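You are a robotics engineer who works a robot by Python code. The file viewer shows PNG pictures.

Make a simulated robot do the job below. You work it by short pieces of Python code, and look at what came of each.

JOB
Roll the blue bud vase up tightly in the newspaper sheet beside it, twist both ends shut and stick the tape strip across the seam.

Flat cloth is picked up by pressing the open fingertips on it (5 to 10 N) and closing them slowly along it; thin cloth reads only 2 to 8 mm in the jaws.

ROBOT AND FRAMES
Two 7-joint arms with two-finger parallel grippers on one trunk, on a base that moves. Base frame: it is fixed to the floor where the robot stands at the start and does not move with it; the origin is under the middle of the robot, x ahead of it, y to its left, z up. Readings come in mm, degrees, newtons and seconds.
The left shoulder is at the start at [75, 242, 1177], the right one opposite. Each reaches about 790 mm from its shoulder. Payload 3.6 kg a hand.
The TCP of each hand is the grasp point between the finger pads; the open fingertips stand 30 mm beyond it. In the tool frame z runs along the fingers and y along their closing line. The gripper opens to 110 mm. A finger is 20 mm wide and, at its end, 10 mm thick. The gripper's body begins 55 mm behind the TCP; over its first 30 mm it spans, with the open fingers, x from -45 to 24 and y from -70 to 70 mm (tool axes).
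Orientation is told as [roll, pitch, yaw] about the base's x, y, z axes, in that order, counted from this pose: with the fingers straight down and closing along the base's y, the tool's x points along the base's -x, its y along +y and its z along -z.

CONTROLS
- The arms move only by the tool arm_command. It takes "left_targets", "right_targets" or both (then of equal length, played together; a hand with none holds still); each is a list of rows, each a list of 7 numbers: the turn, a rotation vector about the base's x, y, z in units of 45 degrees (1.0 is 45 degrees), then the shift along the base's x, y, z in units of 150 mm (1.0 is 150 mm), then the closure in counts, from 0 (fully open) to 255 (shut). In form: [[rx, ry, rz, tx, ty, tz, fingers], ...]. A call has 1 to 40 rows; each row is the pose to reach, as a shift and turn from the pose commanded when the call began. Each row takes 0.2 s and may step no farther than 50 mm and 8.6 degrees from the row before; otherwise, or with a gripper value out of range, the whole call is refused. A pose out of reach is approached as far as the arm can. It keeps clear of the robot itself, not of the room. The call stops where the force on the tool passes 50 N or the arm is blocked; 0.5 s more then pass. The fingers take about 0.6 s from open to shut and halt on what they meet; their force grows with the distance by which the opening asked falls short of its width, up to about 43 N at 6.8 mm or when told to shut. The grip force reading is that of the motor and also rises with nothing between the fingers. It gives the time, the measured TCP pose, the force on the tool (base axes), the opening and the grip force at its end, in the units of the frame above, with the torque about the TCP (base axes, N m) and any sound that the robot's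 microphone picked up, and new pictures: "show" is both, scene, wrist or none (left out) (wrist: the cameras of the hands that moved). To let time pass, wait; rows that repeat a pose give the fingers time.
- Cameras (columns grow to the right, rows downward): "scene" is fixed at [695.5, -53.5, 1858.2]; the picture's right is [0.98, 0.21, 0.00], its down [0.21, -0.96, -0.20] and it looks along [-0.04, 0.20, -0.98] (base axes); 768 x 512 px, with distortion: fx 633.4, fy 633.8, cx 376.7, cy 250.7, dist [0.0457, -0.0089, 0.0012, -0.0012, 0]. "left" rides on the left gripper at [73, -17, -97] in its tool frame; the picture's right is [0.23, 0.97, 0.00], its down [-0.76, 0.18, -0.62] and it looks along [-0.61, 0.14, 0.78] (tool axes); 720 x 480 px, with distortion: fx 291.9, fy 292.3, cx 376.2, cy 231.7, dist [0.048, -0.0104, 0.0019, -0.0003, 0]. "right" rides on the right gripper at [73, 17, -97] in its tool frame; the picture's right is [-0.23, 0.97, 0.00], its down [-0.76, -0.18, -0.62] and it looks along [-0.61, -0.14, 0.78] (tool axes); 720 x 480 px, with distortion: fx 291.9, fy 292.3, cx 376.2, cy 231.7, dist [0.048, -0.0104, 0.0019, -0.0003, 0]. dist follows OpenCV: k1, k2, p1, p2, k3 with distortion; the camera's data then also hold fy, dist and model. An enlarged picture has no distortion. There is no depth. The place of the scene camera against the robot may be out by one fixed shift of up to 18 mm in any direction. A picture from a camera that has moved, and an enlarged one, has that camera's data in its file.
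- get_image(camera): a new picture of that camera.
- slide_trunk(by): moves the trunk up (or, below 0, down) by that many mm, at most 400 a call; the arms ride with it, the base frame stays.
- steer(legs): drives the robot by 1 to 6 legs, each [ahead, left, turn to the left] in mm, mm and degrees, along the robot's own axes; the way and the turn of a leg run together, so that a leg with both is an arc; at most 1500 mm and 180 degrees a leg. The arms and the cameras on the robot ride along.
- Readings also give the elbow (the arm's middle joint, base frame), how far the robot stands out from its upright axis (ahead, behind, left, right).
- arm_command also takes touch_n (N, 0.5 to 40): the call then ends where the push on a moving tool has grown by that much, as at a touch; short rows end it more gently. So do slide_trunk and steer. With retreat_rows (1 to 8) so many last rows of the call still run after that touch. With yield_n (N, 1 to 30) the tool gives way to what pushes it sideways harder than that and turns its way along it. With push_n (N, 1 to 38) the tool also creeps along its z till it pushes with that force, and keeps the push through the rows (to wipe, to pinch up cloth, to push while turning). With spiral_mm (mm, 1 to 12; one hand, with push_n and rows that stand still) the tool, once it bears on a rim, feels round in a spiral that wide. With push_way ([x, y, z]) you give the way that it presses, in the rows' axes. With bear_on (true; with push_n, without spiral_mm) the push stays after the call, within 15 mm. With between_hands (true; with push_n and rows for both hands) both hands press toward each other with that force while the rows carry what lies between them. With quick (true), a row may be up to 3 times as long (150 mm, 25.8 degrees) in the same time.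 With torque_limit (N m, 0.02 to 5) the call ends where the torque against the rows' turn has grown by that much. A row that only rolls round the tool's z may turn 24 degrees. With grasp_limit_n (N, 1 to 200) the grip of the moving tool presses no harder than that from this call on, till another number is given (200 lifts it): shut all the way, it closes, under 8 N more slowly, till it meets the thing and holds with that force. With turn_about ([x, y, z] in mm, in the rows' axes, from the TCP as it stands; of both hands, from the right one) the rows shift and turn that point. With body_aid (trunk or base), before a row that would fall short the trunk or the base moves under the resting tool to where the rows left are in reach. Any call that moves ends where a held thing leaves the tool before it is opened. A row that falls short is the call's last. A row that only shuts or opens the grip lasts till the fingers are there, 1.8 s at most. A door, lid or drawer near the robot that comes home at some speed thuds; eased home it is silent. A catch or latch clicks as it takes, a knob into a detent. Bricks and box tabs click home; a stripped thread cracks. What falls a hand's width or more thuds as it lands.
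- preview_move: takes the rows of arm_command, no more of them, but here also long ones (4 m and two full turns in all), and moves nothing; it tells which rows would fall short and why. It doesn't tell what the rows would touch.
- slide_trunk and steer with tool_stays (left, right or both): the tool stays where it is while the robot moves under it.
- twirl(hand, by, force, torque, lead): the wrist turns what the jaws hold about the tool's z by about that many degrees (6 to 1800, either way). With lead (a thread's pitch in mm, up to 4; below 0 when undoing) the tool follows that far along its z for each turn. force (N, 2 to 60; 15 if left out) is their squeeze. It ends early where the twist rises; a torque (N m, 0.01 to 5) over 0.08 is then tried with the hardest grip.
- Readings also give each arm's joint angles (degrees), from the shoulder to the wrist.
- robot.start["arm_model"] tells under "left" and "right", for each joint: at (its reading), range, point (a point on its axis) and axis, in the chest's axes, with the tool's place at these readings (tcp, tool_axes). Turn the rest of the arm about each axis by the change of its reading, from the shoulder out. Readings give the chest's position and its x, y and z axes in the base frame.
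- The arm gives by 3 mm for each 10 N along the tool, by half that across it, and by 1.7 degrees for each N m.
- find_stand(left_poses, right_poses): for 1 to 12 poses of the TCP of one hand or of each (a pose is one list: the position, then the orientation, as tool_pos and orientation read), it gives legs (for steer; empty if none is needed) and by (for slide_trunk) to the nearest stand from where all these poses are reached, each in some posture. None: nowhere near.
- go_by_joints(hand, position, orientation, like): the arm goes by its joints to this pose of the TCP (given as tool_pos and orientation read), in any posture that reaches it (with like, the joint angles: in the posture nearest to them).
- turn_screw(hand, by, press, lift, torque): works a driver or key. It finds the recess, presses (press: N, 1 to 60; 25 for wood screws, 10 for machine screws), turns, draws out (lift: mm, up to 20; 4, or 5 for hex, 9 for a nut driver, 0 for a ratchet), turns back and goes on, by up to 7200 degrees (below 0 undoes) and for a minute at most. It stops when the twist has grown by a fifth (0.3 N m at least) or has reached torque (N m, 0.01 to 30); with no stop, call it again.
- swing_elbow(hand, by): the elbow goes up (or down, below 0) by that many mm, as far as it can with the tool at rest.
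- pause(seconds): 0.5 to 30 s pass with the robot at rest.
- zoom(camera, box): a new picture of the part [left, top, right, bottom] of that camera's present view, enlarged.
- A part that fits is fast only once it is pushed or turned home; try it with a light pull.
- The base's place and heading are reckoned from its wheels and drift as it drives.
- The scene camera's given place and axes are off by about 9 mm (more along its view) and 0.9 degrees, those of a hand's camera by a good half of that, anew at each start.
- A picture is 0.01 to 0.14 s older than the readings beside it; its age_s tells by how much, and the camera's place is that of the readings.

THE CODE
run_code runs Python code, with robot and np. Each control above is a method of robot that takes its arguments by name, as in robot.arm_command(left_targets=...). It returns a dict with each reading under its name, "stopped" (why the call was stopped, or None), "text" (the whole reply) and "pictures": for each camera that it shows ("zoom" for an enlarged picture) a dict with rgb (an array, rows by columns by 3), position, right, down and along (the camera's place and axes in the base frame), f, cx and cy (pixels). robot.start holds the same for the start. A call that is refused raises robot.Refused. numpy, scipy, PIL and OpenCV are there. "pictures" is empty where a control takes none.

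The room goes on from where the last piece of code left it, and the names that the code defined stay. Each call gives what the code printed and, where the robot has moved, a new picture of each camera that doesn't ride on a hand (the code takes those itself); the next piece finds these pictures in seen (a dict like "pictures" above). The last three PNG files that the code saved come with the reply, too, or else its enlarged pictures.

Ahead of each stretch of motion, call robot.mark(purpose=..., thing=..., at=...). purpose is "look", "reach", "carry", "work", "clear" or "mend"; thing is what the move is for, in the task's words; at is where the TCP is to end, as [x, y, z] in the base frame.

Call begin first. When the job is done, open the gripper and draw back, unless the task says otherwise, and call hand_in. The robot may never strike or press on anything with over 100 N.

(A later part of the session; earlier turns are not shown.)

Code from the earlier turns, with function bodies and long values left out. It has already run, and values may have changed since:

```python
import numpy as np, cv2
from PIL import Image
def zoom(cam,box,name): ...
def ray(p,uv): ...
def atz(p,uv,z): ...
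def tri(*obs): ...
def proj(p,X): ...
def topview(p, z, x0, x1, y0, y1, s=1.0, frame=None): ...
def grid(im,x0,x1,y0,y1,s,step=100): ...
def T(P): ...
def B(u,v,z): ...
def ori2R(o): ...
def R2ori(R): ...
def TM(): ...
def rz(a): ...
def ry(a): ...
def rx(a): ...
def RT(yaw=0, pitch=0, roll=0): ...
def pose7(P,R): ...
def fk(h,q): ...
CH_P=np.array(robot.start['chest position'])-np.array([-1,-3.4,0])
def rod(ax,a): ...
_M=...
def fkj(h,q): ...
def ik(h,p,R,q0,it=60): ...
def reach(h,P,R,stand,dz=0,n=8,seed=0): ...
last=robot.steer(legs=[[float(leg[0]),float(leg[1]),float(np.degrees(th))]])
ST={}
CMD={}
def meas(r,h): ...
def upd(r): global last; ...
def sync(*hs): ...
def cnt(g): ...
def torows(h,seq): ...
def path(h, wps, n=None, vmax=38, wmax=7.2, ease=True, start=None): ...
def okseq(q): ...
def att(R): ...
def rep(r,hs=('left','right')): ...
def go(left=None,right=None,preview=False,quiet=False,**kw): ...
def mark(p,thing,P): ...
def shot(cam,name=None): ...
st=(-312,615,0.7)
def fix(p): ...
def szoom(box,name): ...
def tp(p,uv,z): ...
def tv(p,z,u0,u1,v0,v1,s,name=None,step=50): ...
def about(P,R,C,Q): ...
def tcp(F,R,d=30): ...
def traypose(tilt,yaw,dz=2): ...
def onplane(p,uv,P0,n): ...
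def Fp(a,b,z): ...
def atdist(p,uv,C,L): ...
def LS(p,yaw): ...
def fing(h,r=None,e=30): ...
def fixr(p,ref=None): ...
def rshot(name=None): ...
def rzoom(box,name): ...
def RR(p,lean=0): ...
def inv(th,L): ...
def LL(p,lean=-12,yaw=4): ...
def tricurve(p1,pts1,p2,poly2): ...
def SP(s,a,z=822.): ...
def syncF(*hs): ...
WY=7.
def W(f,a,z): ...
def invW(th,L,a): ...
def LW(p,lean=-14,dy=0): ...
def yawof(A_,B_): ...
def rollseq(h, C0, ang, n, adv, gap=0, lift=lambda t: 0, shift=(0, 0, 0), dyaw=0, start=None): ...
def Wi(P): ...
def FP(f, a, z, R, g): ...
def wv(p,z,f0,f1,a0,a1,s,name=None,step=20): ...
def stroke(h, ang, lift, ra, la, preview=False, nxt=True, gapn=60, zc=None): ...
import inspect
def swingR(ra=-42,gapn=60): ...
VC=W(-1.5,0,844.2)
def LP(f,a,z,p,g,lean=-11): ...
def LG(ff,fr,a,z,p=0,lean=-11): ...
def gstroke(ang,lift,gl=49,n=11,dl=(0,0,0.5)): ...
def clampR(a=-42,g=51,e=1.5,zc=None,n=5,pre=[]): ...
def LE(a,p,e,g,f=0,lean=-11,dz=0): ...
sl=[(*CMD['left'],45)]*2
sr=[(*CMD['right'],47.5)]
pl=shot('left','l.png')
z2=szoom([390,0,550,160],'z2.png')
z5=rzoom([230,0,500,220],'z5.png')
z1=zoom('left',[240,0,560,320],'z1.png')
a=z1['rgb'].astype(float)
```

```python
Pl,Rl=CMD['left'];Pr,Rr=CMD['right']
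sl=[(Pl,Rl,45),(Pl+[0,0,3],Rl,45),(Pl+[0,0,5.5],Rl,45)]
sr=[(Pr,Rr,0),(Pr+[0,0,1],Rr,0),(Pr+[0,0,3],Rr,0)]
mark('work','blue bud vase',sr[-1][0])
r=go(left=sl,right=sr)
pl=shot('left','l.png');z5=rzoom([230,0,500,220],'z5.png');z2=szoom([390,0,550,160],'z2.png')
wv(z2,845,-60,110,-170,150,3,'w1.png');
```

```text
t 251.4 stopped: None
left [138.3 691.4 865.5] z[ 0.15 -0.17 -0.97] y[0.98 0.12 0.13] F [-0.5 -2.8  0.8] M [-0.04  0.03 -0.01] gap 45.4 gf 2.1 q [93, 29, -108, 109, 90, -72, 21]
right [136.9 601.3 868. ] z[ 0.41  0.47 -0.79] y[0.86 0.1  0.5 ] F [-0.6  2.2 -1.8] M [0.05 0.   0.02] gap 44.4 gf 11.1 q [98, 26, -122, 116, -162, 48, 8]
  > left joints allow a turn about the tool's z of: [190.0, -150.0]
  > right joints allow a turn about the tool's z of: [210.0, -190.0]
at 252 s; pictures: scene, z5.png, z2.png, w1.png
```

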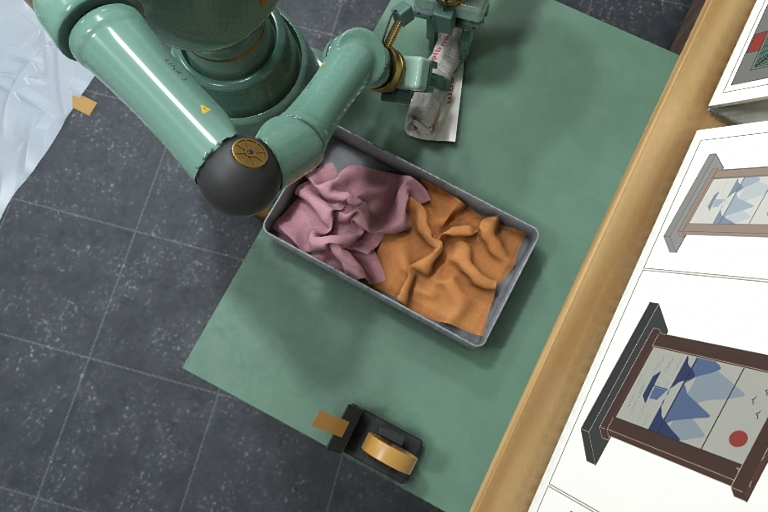

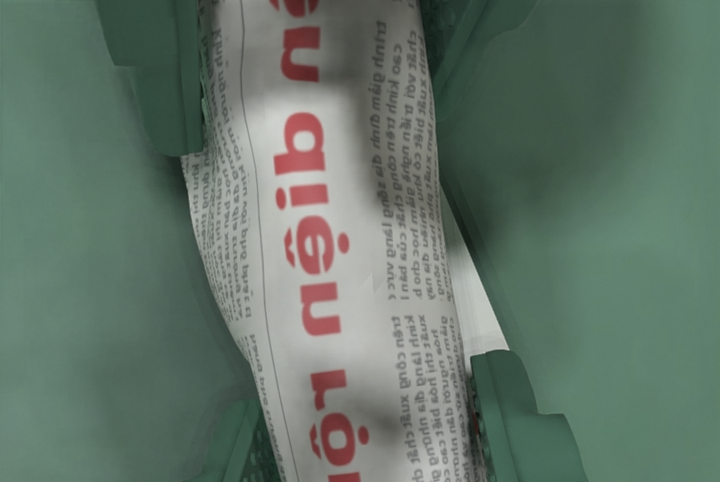

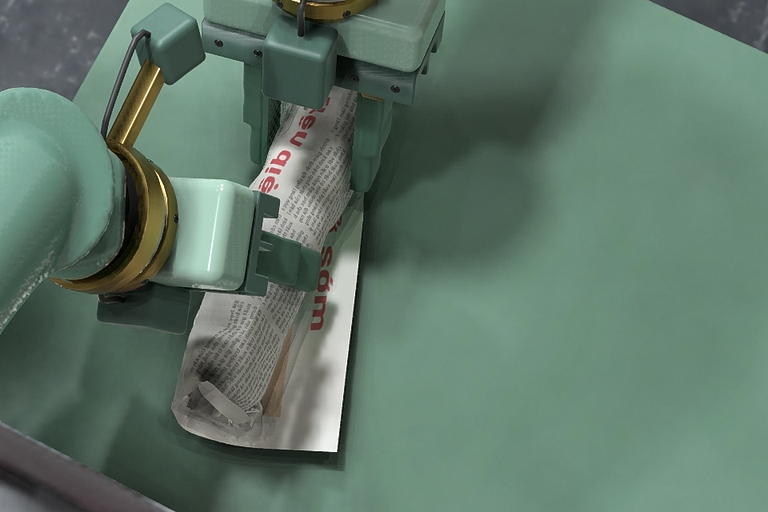

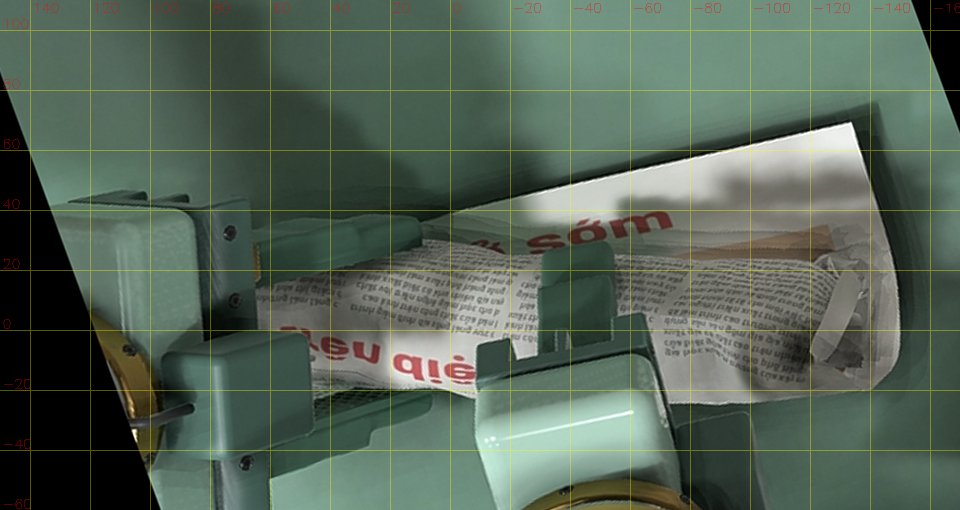

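```python
def gstroke(ang,lift,gl=48.5,n=11,dl=(0,0,0),C=None):
    P,R=CMD['left']
    sl=[(P+np.array(dl,float),R,gl)]
    Pr,Rr=CMD['right'];C=Pr+28.5*Rr[:,2] if C is None else C
    print('axis pt',Wi(C))
    sh=[(Pr,Rr,0)]*1+rollseq('right',C,ang,n,0,lift=lift)
    mark('work','blue bud vase',sh[-1][0])
    if 'every row' in go(left=sl,right=sh,preview=True)['text']: return go(left=sl,right=sh)
r=gstroke(65,lambda t:0.5*t,dl=1.2*CMD['left'][1][:,1]+[0,0,-1],n=12)
pl=shot('left','l.png');pr=rshot('r.png');z2=szoom([390,0,550,160],'z2.png')
```

```text
axis pt [ -0.  -52.  847.2]
preview: every row is in reach
t 254.7 stopped: None
left [138.3 690.9 866.7] z[ 0.15 -0.17 -0.97] y[0.98 0.12 0.13] F [-2.5  1.8  5.8] M [ 0.01  0.18 -0.03] gap 48.7 gf 1.4 q [93, 29, -108, 108, 90, -71, 20]
right [165.9 604.6 871.1] z[-0.56  0.35 -0.75] y[ 0.82  0.09 -0.57] F [ 2.6 -1.3  2.1] M [-0.03 -0.24 -0.09] gap 43.4 gf 12.2 q [92, 6, -117, 54, -65, 93, -84]
  > left joints allow a turn about the tool's z of: [190.0, -150.0]
  > right joints allow a turn about the tool's z of: [260.0, -90.0]
at 255 s; pictures: scene, l.png, r.png, z2.png
```

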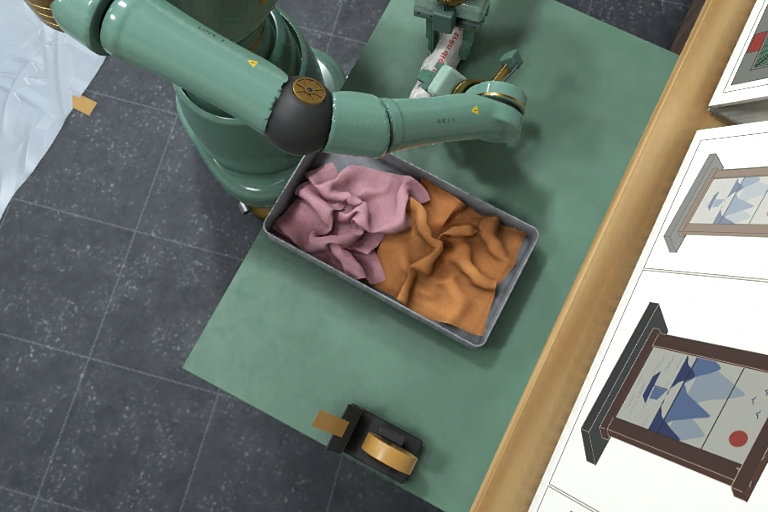

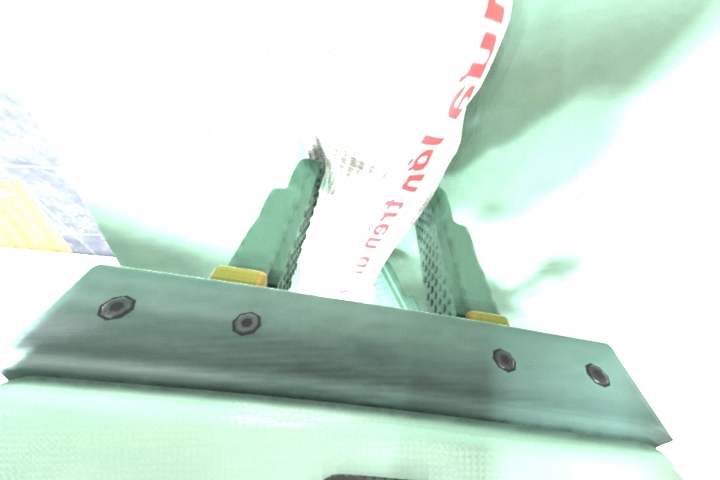

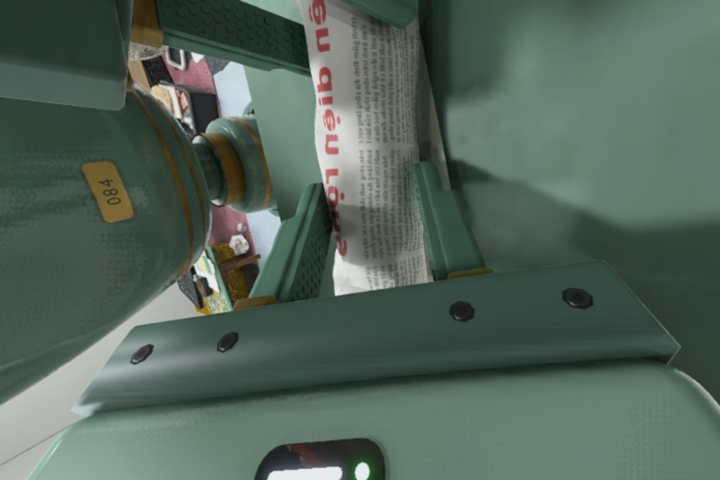

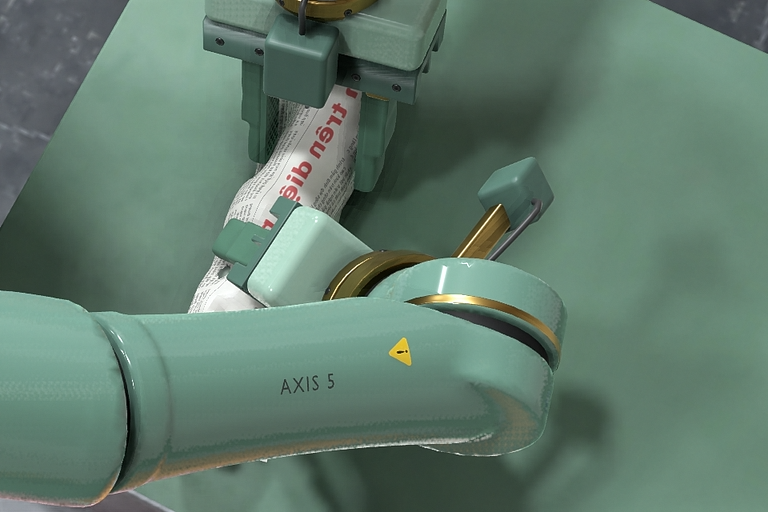

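```python
z4=szoom([415,15,480,80],'z4.png')
z1=zoom('left',[250,80,450,280],'z1.png')
z5=rzoom([230,0,500,300],'z5.png')
print({k:Wi(T(v)).tolist() for k,v in fing('left').items()})
print({k:Wi(T(v)).tolist() for k,v in fing('right').items()})
```

```text
{(-1, -1, 0): [-21.6, 9.7, 836.1], (-1, -1, 10): [-31.5, 9.8, 834.8], (-1, 1, 0): [-21.0, 29.4, 832.4], (-1, 1, 10): [-30.9, 29.4, 831.1], (1, -1, 0): [26.7, 9.6, 842.6], (1, -1, 10): [36.6, 9.6, 844.0], (1, 1, 0): [27.3, 29.3, 838.9], (1, 1, 10): [37.2, 29.3, 840.2]}
{(-1, -1, 0): [-19.9, -60.2, 857.5], (-1, -1, 10): [-28.2, -60.1, 863.2], (-1, 1, 0): [-15.1, -42.0, 864.3], (-1, 1, 10): [-23.3, -41.9, 869.9], (1, -1, 0): [15.8, -60.6, 832.9], (1, -1, 10): [24.0, -60.7, 827.2], (1, 1, 0): [20.6, -42.4, 839.6], (1, 1, 10): [28.9, -42.5, 833.9]}
at 255 s; pictures: z4.png, z1.png, z5.png
```

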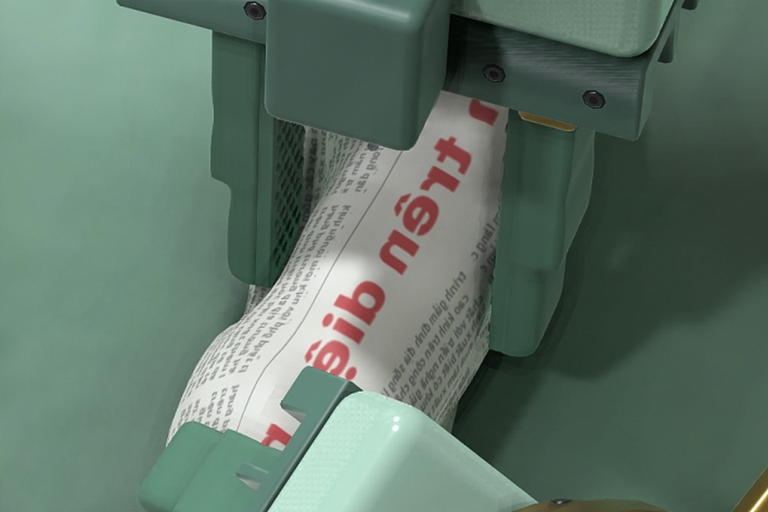

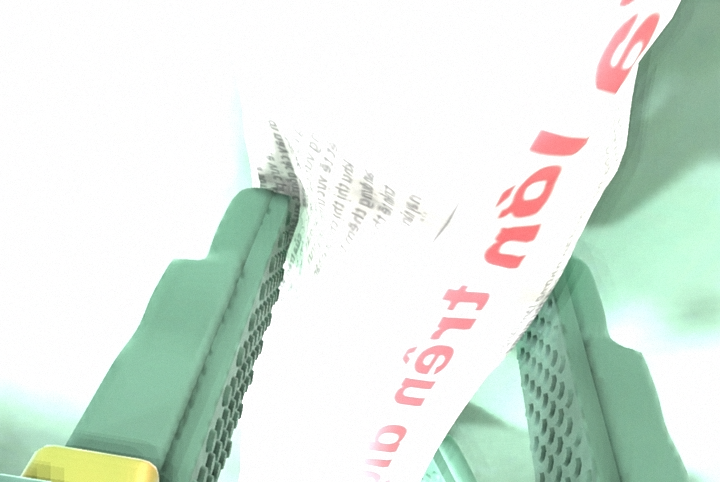

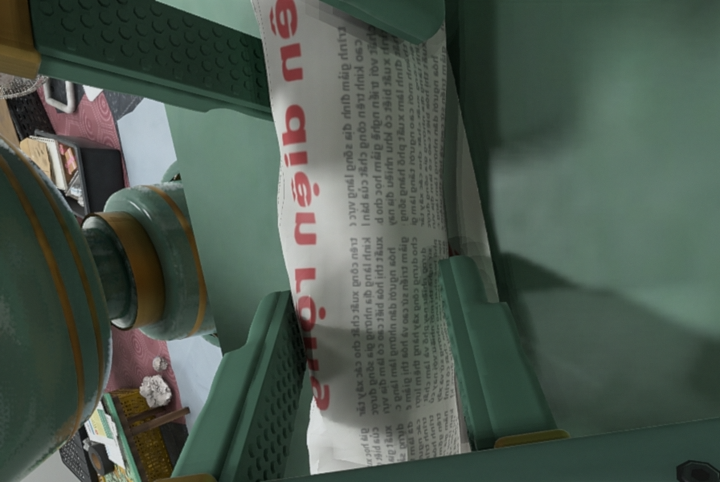

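```python
def BP(f,a,z,R,g): return (tcp(W(f,a,z)+R[:,1]*g/2,R),R,g)   # place the rear pad's tip
sync('left')
Rl=LW(30,-11)
sl=path('left',[BP(-20.5,20,832,LW(19,-11),49),BP(-18.5,20,830.5,Rl,48)],n=5)
Fc=W(1,20,844.2)+2*Rl[:,2]
sl+=[(tcp(Fc,Rl),Rl,45),(tcp(Fc,Rl),Rl,0)]
mark('work','blue bud vase',sl[-1][0])
if 'every row' in go(left=sl,preview=True)['text']: r=go(left=sl)
rep(last,('right',))
pl=shot('left','l.png');pr=rshot('r.png');z2=szoom([390,0,550,160],'z2.png')
```

```text
preview: every row is in reach
t 256.4 stopped: None
left [126.1 687.1 867.5] z[ 0.51 -0.13 -0.85] y[0.86 0.1  0.5 ] F [-3.7  1.2  6.6] M [ 0.03  0.26 -0.16] gap 44.7 gf 11.0 q [90, 29, -113, 122, 60, -84, 46]
  > left joints allow a turn about the tool's z of: [240.0, -190.0]
t 256.4 stopped: None
right [166.1 605.1 871.3] z[-0.56  0.34 -0.75] y[ 0.82  0.09 -0.56] F [2.9 0.1 3.3] M [ 0.03 -0.28 -0.04] gap 43.1 gf 11.4 q [92, 6, -117, 53, -65, 93, -84]
  > left joints allow a turn about the tool's z of: [240.0, -190.0]
at 256 s; pictures: scene, l.png, r.png, z2.png
```

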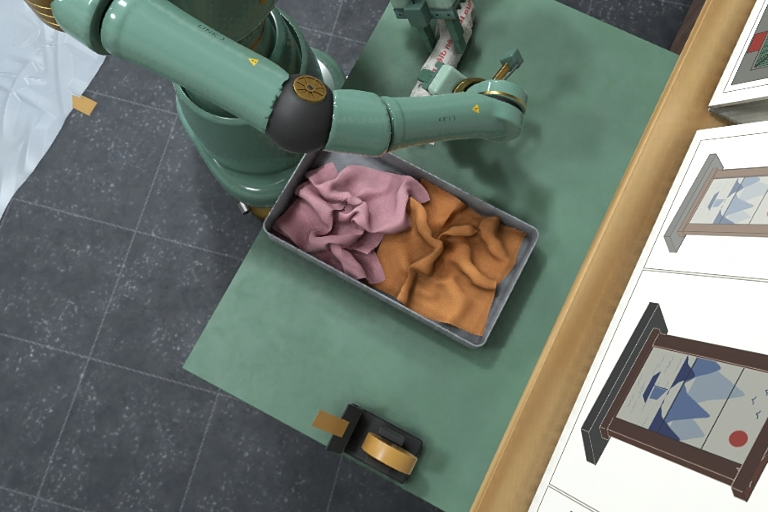

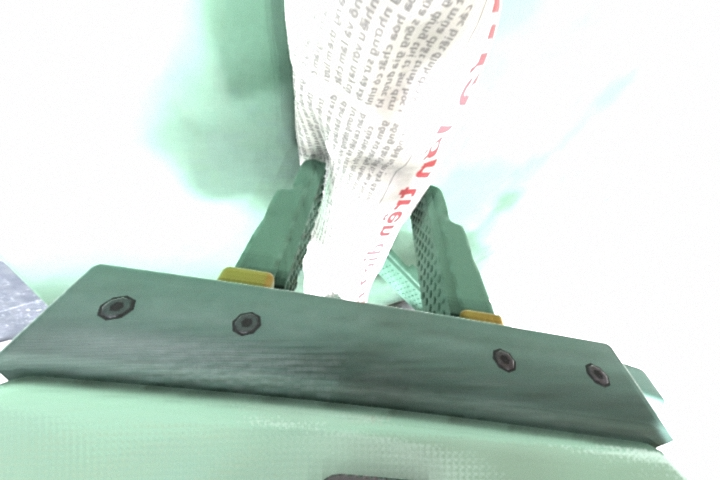

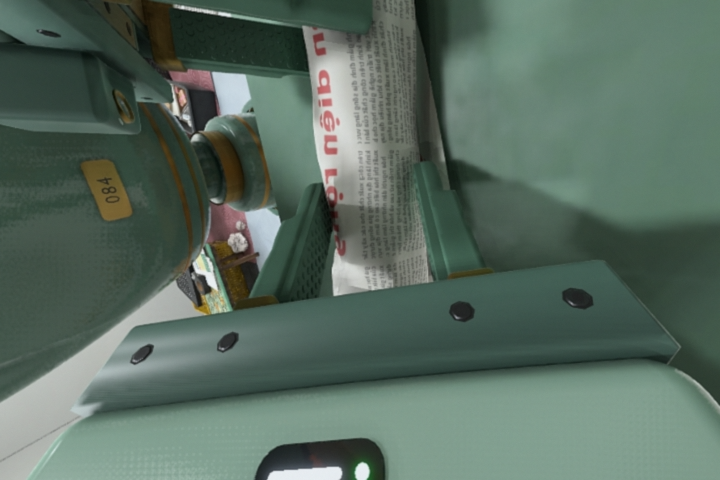

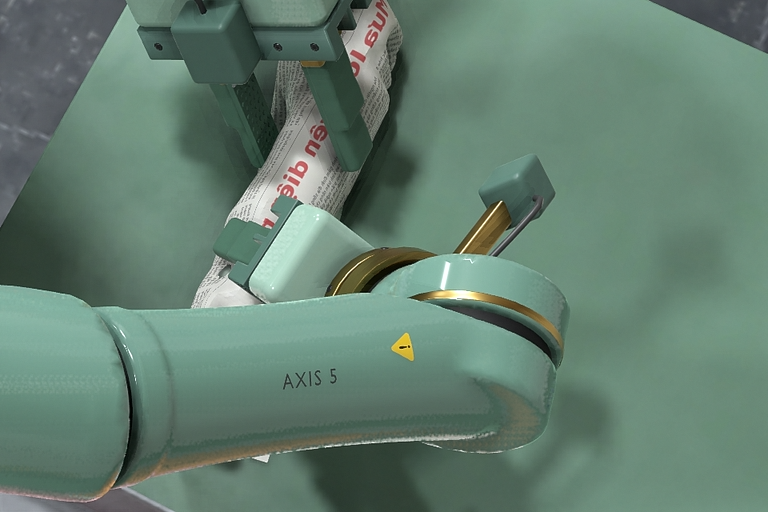

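```python
for uv in [(417,25),(428,75),(438,125),(446,175),(450,235)]:
    print(uv,[Wi(tp(pr,uv,z))[:2].tolist() for z in (822,827)])
print(Wi(tp(z2,(268,461),824)))
for uv in [(285,20),(292,90),(297,150),(500,10),(490,60),(465,130),(430,190)]:
    print(uv,[Wi(tp(pl,uv,z))[:2].tolist() for z in (828,845,860)])
```

```text
(417, 25) [[26.4, 12.9], [29.1, 11.0]]
(428, 75) [[28.1, -8.0], [30.8, -9.2]]
(438, 125) [[29.4, -30.5], [31.9, -30.8]]
(446, 175) [[29.6, -54.5], [32.2, -54.0]]
(450, 235) [[26.6, -86.2], [29.3, -84.5]]
[  36.8 -142.5  824. ]
(285, 20) [[-38.5, 81.7], [-43.5, 87.1], [-47.9, 91.8]]
(292, 90) [[-36.5, 60.8], [-41.9, 69.6], [-46.6, 77.4]]
(297, 150) [[-34.4, 35.1], [-40.1, 48.1], [-45.1, 59.6]]
(500, 10) [[48.3, 91.5], [29.1, 95.3], [12.1, 98.6]]
(490, 60) [[56.3, 73.2], [35.8, 80.0], [17.7, 85.9]]
(465, 130) [[63.2, 36.5], [41.6, 49.2], [22.4, 60.5]]
(430, 190) [[58.5, -9.0], [37.6, 11.2], [19.1, 29.1]]
at 256 s; pictures: none, as the robot has not moved
```

```python
P,R=ST['left'];print(Wi(P+28*R[:,2]))
VC=W(0.7,0,844.4)
r=stroke('left',60,lambda t:1.6*min(1,3*t),-42,21,gapn=62)
pl=shot('left','l.png');pr=rshot('r.png');z2=szoom([390,0,550,160],'z2.png');wv(z2,845,-60,110,-170,150,3,'w1.png');
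```

```text
[  0.1  17.6 843.7]
preview: every row is in reach
t 260.3 stopped: None
left [155.4 692.9 868.7] z[-0.46 -0.25 -0.85] y[ 0.86  0.11 -0.5 ] F [ 0.3 -0.5  3.9] M [-0.02  0.03  0.03] gap 44.3 gf 9.1 q [89, 20, -104, 71, 147, -94, -8]
right [111.8 603.4 890.3] z[ 0.4   0.46 -0.8 ] y[0.87 0.1  0.49] F [ 0.2 -0.  -0.3] M [0.   0.   0.02] gap 64.2 gf 0.1 q [102, 25, -123, 122, -162, 53, 10]
  > left joints allow a turn about the tool's z of: [210.0, -190.0]
  > right joints allow a turn about the tool's z of: [200.0, -190.0]
at 260 s; pictures: scene, r.png, z2.png, w1.png
```

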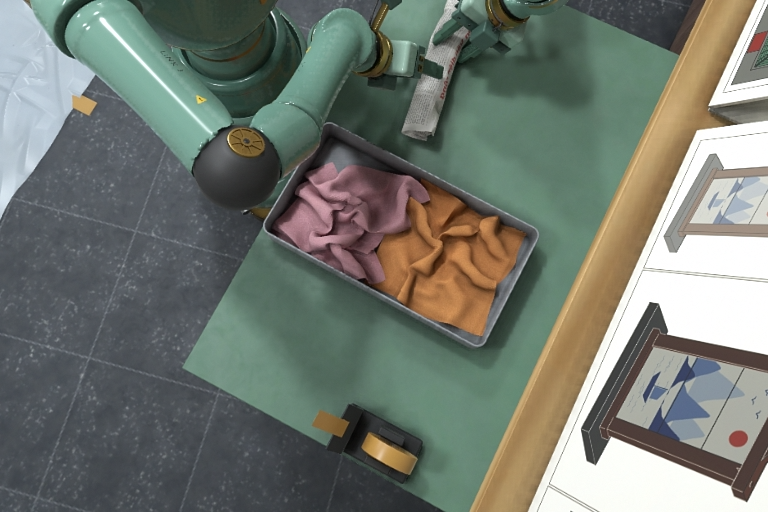

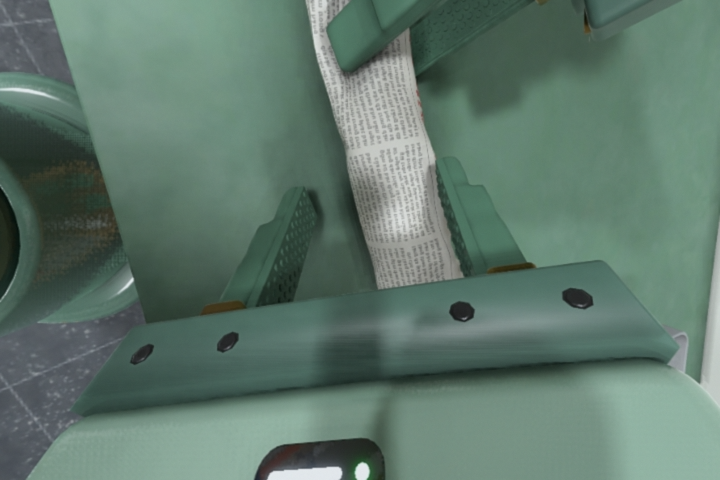

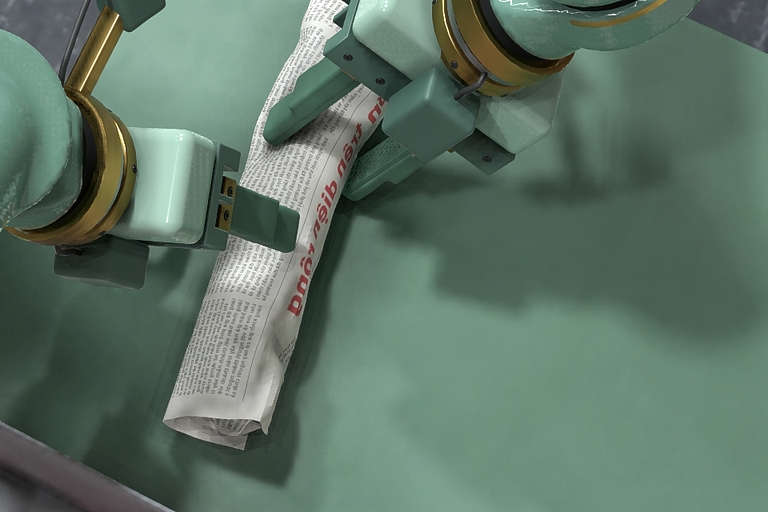

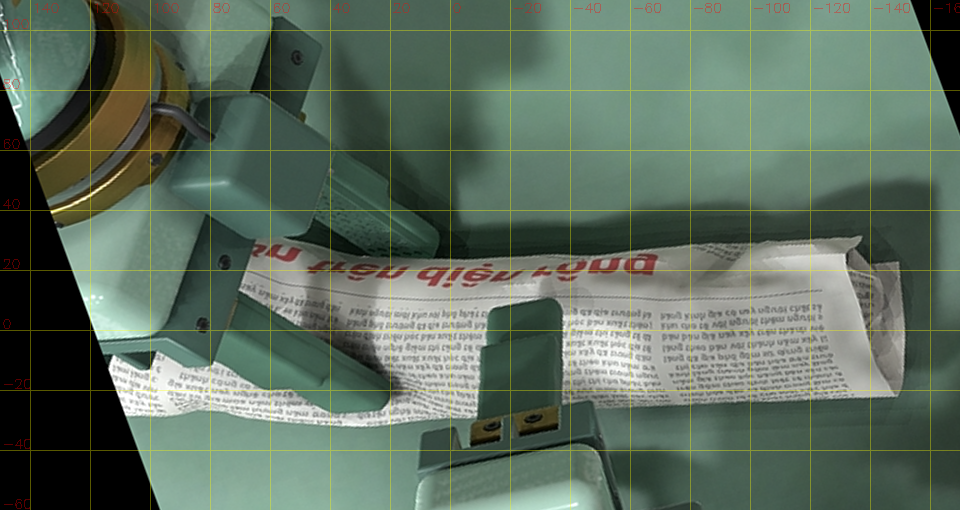

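```python
VC=W(0.5,0,844.2)
Rr=RR(30,24);Fc=W(0,-42,844.2)+2*Rr[:,2]
sr=path('right',[(tcp(Fc-26*Rr[:,2],Rr),Rr,54),(tcp(Fc-14*Rr[:,2],Rr),Rr,49),(tcp(Fc,Rr),Rr,47)],n=6)
sr+=[(sr[-1][0],Rr,0)]
print([Wi(p+30*R[:,2]+R[:,1]*g/2).tolist() for p,R,g in sr])
mark('work','blue bud vase',sr[-1][0])
if 'every row' in go(right=sr,preview=True)['text']: r=go(right=sr)
rep(last,('left',))
pr=rshot('r.png');z2=szoom([390,0,550,160],'z2.png');pl=shot('left','l.png')
```

```text
[[7.3, -48.9, 882.1], [11.3, -51.4, 878.4], [13.8, -50.4, 872.5], [16.2, -46.3, 864.8], [18.9, -43.4, 858.8], [21.3, -41.2, 854.4], [0.9, -41.2, 842.6]]
preview: every row is in reach
t 262.4 stopped: None
right [136.7 609.7 865.6] z[ 0.4   0.46 -0.79] y[0.86 0.1  0.49] F [ 0.6 -1.3  1. ] M [ 0.03 -0.1  -0.16] gap 44.5 gf 12.3 q [98, 24, -123, 115, -161, 48, 8]
  > right joints allow a turn about the tool's z of: [210.0, -200.0]
t 262.4 stopped: None
left [155.1 695.6 868.2] z[-0.46 -0.25 -0.85] y[ 0.86  0.11 -0.5 ] F [-0.6  0.6  3.6] M [ 0.07  0.11 -0.02] gap 44.3 gf 8.6 q [89, 20, -104, 71, 147, -94, -8]
  > right joints allow a turn about the tool's z of: [210.0, -200.0]
at 264 s; pictures: scene, r.png, z2.png, l.png
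```

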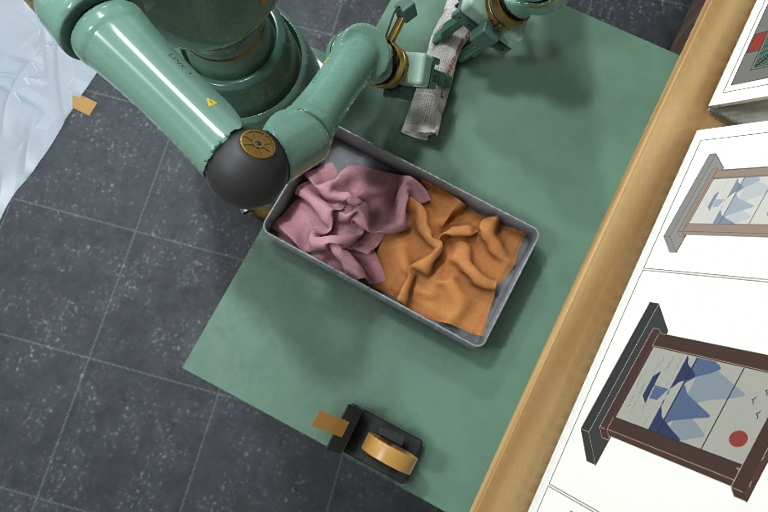

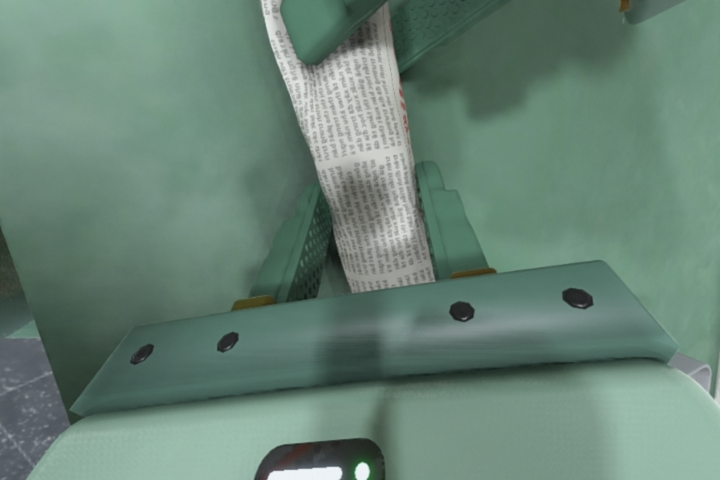

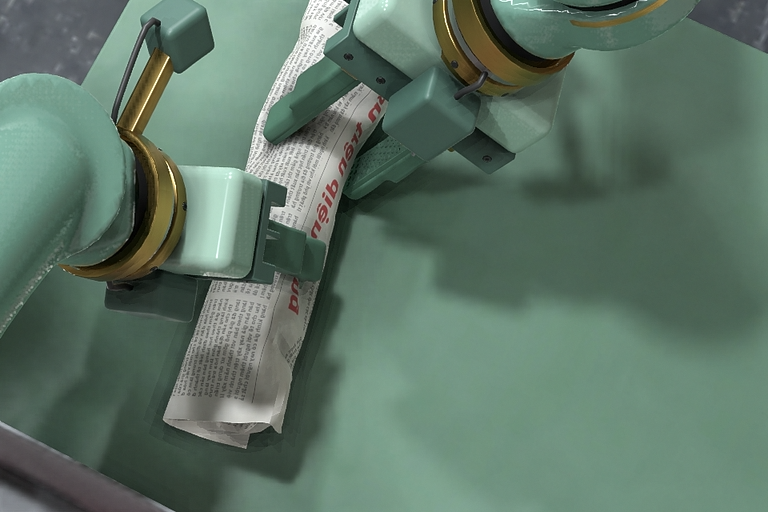

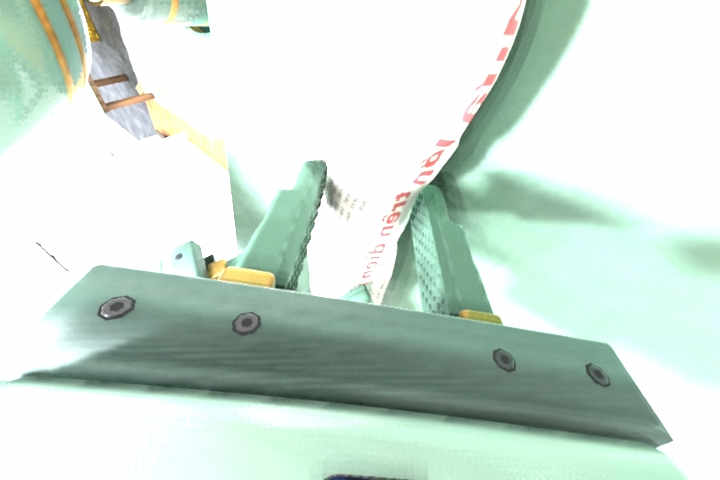

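```python
sync('left')
sl=[(CMD['left'][0]+[0,0,1.5],CMD['left'][1],50)]
sl+=path('left',[LP(-1,21,848.5,-27,58),LP(-6,21,849,-8,70),LP(-7,21,845,15,72)],start=sl[-1],n=13)
Pr,Rr=CMD['right'];C=Pr+28*Rr[:,2];print(Wi(C))
sr=[(Pr,Rr,0)]*2+rollseq('right',C,68,12,0,lift=lambda t:4.5*t**1.5)
mark('work','blue bud vase',sr[-1][0])
if 'every row' in go(left=sl,right=sr,preview=True)['text']: r=go(left=sl,right=sr)
pr=rshot('r.png');z2=szoom([390,0,550,160],'z2.png');pl=shot('left','l.png')
```

```text
[  0.  -42.  844.2]
preview: every row is in reach
t 267.2 stopped: None
left [124.1 689.9 872.5] z[ 0.28 -0.16 -0.95] y[0.96 0.12 0.26] F [0.6 0.2 0.3] M [-0.03 -0.01  0.01] gap 71.9 gf 0.0 q [96, 29, -113, 116, 79, -72, 33]
right [165.4 613.  866.3] z[-0.61  0.33 -0.72] y[ 0.78  0.09 -0.62] F [ 0.2 -0.6 -0.1] M [-0.06 -0.02  0.  ] gap 44.8 gf 12.7 q [91, 2, -119, 46, -63, 100, -88]
  > left joints allow a turn about the tool's z of: [220.0, -140.0]
  > right joints allow a turn about the tool's z of: [270.0, -80.0]
at 267 s; pictures: scene, r.png, z2.png, l.png
```

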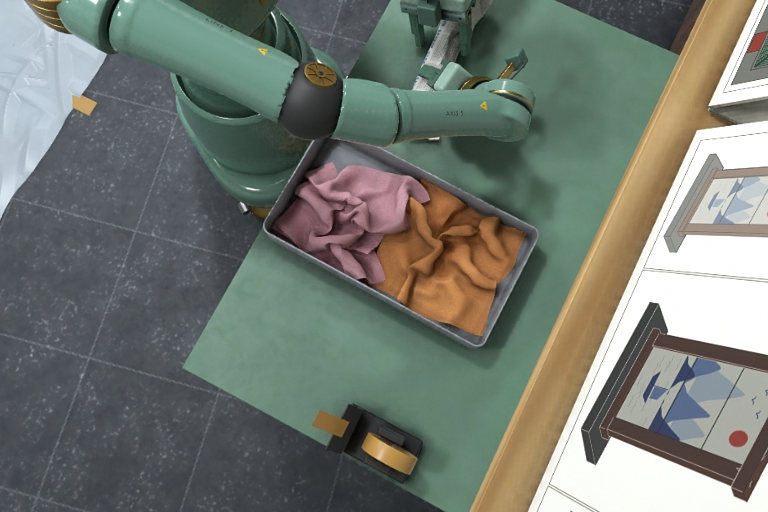

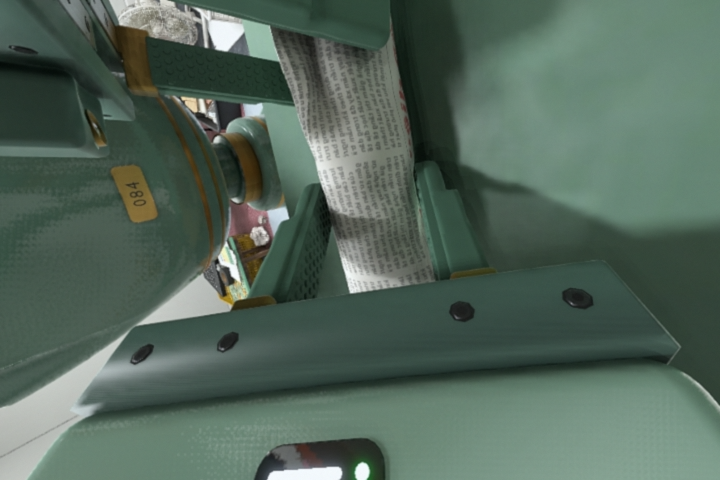

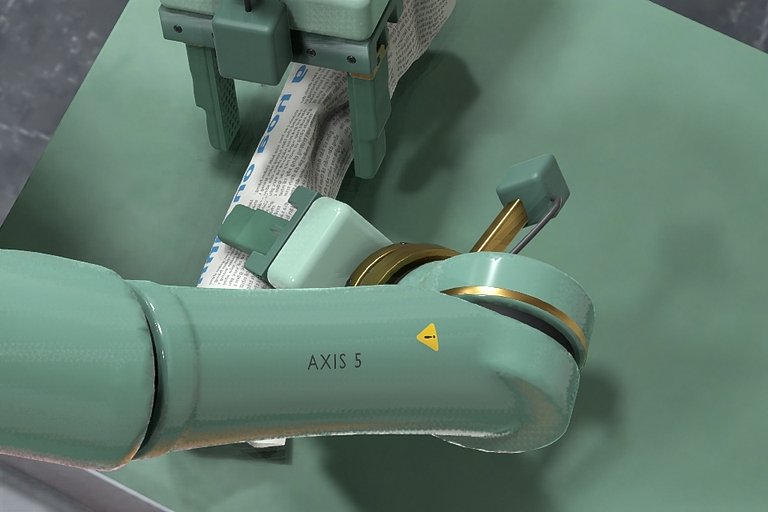

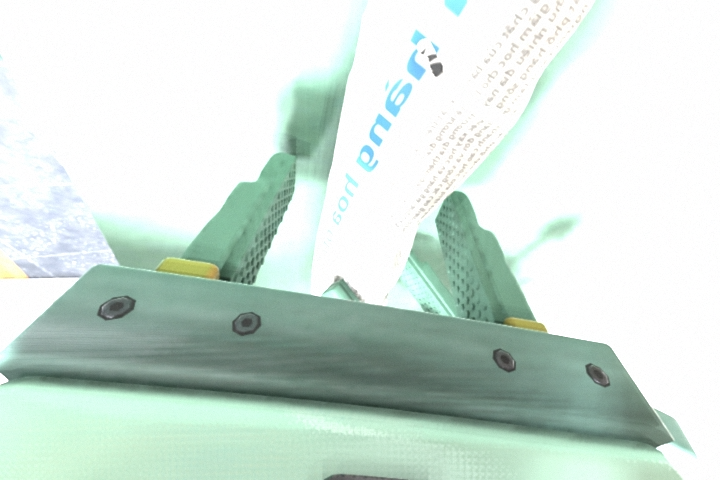

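```python
z4=szoom([415,0,505,90],'z4.png')
wv(z4,848,-60,90,-60,150,4,'w1.png')
z1=zoom('left',[280,0,620,320],'z1.png')
for uv in [(365,0),(340,110),(325,195),(312,290),(595,0),(545,75),(505,135),(450,195),(415,235)]:
    print(uv,[Wi(tp(pl,uv,z))[:2].tolist() for z in (828,845,860)])
print(Wi(T(pl['position'])),Wi(ST['right'][0]+28*ST['right'][1][:,2]))
```

```text
(365, 0) [[-26.8, 87.2], [-31.0, 91.0], [-34.6, 94.4]]
(340, 110) [[-30.3, 48.3], [-34.0, 57.6], [-37.2, 65.8]]
(325, 195) [[-32.3, -2.7], [-35.6, 13.9], [-38.5, 28.5]]
(312, 290) [[-33.0, -113.9], [-36.2, -81.5], [-39.1, -53.0]]
(595, 0) [[61.7, 101.6], [45.1, 103.4], [30.3, 104.9]]
(545, 75) [[61.1, 74.2], [44.4, 79.9], [29.8, 84.8]]
(505, 135) [[60.2, 43.3], [43.7, 53.3], [29.2, 62.1]]
(450, 195) [[47.7, -1.6], [33.0, 14.9], [20.0, 29.4]]
(415, 235) [[37.6, -42.6], [24.3, -20.4], [12.6, -0.8]]
[-55.9 113.8 947.7] [ -0.7 -44.1 846.2]
at 267 s; pictures: z4.png, w1.png, z1.png
```

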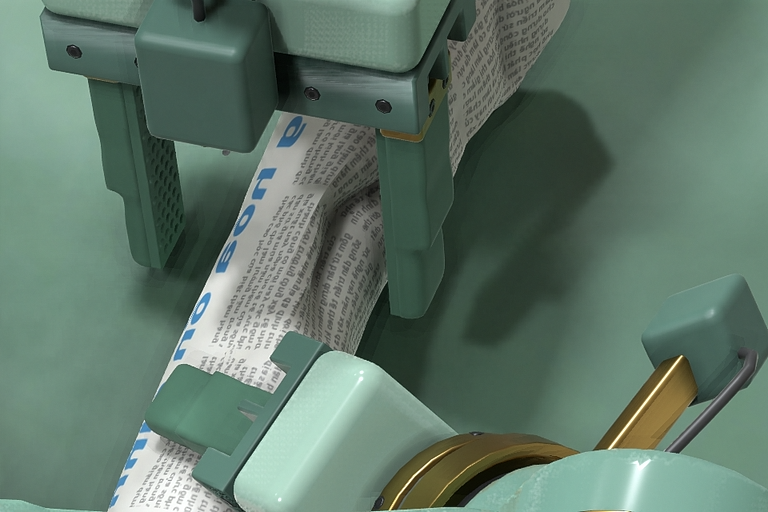

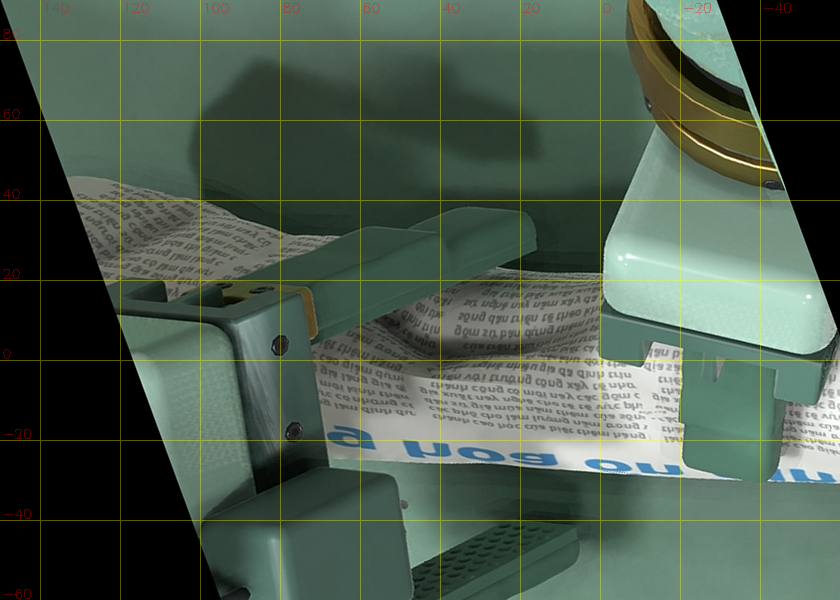

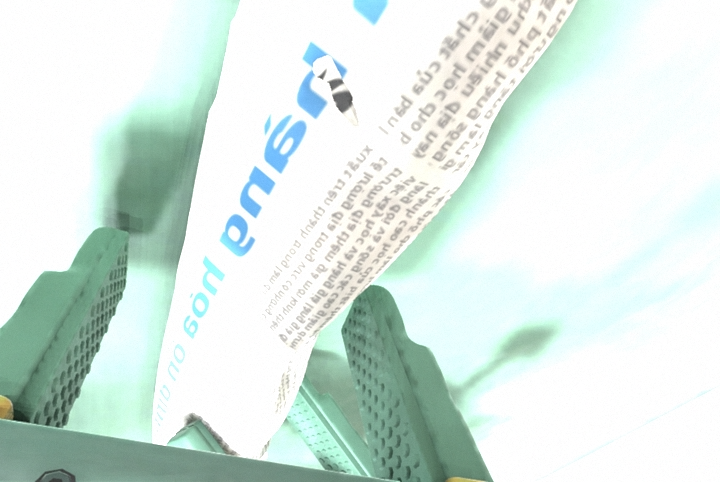

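```python
VC=W(-0.3,0,845.5)
sl=path('left',[LP(-1,17,852,3,55),LP(0,16,846,5,48),LE(17,15,11.5,46)],n=8)
sl+=[(sl[-1][0],sl[-1][1],0)]
print([Wi(p+30*R[:,2]-R[:,1]*g/2).tolist() for p,R,g in sl[:-1]])
mark('work','newspaper sheet',sl[-1][0])
if 'every row' in go(left=sl,preview=True)['text']: r=go(left=sl,grasp_limit_n=20)
rep(last,('right',))
pr=rshot('r.png');z2=szoom([390,0,550,160],'z2.png');pl=shot('left','l.png')
```

```text
[[-38.7, 20.4, 840.6], [-35.1, 19.4, 845.1], [-31.3, 18.2, 848.4], [-28.3, 17.0, 850.5], [-22.9, 15.7, 840.6], [-21.0, 15.1, 834.1], [-19.9, 14.8, 830.1], [-19.3, 14.8, 828.6]]
preview: every row is in reach
t 270.5 stopped: None
left [136.3 683.7 863.7] z[ 0.28 -0.17 -0.95] y[0.96 0.12 0.26] F [-2.1 -1.   0.9] M [-0.02  0.01 -0.01] gap 44.4 gf 17.5 q [96, 27, -114, 113, 78, -69, 31]
  > left joints allow a turn about the tool's z of: [210.0, -140.0]
t 270.5 stopped: None
right [165.3 615.2 866.2] z[-0.61  0.33 -0.72] y[ 0.78  0.09 -0.62] F [ 1.2  0.6 -0.3] M [-0.06 -0.02 -0.11] gap 44.9 gf 13.6 q [91, 2, -119, 46, -63, 99, -88]
  > left joints allow a turn about the tool's z of: [210.0, -140.0]
at 271 s; pictures: scene, r.png, z2.png, l.png
```

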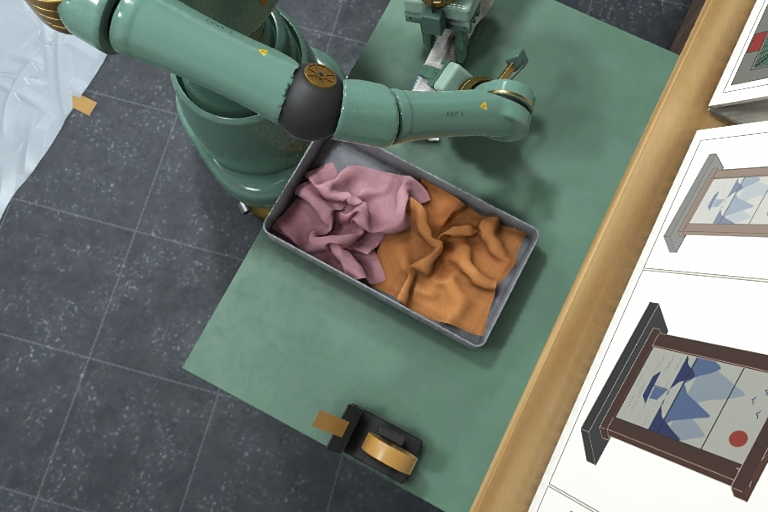

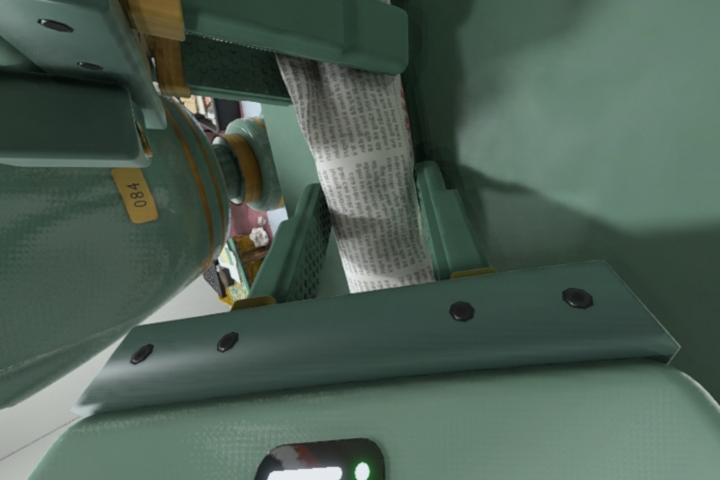

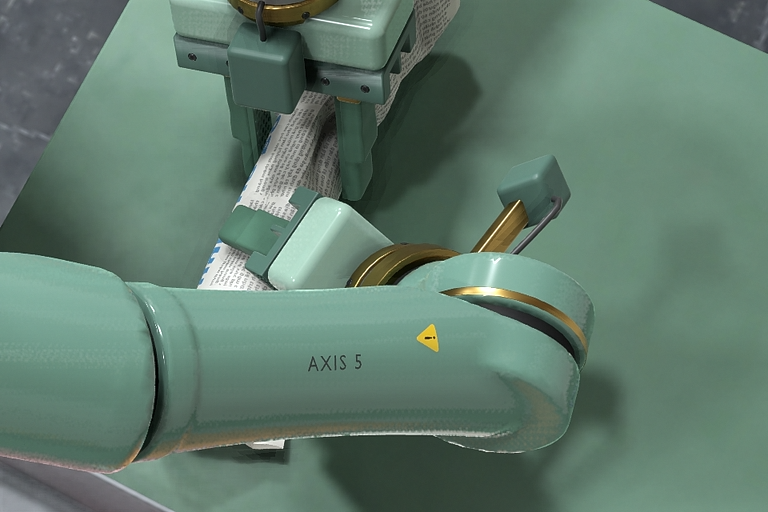

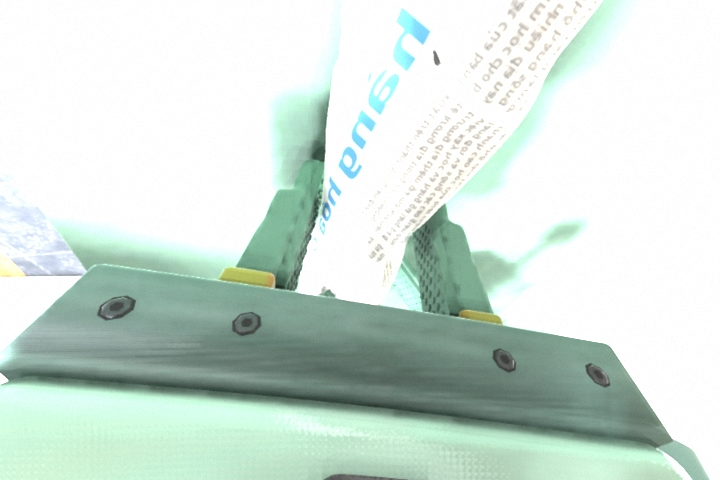

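```python
Pl,Rl=ST['left']
aW=rz(WY)@[0,1,0]
axL=Rl.T@aW; cL=Rl.T@(W(-0.6,0,845.5)-Pl); upL=Rl.T@np.array([0,0,1.]); fwL=Rl.T@(rz(WY)@[1,0,0])
print(axL,cL,upL)
for h in ('left','right'): print(h,_M[h][5].tolist())
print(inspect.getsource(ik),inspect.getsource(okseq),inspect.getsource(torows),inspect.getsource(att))
print(st, CH_P, last['text'][-900:])
```

```text
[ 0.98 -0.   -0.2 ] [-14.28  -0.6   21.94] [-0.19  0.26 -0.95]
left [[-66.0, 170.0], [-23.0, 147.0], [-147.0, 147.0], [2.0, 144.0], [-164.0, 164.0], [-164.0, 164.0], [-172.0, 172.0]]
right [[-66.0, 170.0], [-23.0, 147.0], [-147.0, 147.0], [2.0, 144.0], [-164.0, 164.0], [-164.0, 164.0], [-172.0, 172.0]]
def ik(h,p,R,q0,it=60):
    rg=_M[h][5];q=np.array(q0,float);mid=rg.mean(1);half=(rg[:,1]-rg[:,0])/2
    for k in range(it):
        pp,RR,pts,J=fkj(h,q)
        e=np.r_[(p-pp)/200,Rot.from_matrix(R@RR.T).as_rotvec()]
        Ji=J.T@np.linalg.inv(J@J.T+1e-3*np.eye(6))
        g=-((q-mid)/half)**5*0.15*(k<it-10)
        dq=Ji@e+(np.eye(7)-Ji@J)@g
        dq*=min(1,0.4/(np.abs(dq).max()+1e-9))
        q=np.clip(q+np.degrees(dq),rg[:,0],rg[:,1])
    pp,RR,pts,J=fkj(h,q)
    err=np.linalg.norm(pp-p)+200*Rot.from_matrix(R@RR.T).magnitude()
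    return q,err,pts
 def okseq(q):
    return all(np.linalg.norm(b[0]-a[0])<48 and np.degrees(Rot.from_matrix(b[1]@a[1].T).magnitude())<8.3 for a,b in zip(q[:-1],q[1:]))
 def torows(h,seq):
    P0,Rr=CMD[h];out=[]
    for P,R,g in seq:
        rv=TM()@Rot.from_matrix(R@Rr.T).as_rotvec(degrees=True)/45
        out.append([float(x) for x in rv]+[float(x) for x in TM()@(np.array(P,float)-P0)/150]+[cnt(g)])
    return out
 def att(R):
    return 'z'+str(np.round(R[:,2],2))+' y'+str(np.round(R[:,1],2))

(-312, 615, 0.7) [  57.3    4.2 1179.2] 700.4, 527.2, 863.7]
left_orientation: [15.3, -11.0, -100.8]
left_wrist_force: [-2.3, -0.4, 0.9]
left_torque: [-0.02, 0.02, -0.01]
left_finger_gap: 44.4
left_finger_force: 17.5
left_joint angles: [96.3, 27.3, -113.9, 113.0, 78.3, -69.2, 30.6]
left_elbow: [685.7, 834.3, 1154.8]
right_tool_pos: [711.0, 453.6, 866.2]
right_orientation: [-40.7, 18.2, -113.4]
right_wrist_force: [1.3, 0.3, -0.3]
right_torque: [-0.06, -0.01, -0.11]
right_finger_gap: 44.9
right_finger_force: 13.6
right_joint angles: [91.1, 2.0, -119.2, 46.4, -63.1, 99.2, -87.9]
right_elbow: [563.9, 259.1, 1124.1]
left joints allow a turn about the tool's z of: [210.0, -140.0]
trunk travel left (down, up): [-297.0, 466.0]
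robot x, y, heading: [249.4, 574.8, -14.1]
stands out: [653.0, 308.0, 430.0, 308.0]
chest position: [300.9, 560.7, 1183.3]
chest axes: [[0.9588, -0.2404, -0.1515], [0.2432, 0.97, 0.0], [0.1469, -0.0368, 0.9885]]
at 271 s; pictures: none, as the robot has not moved
```

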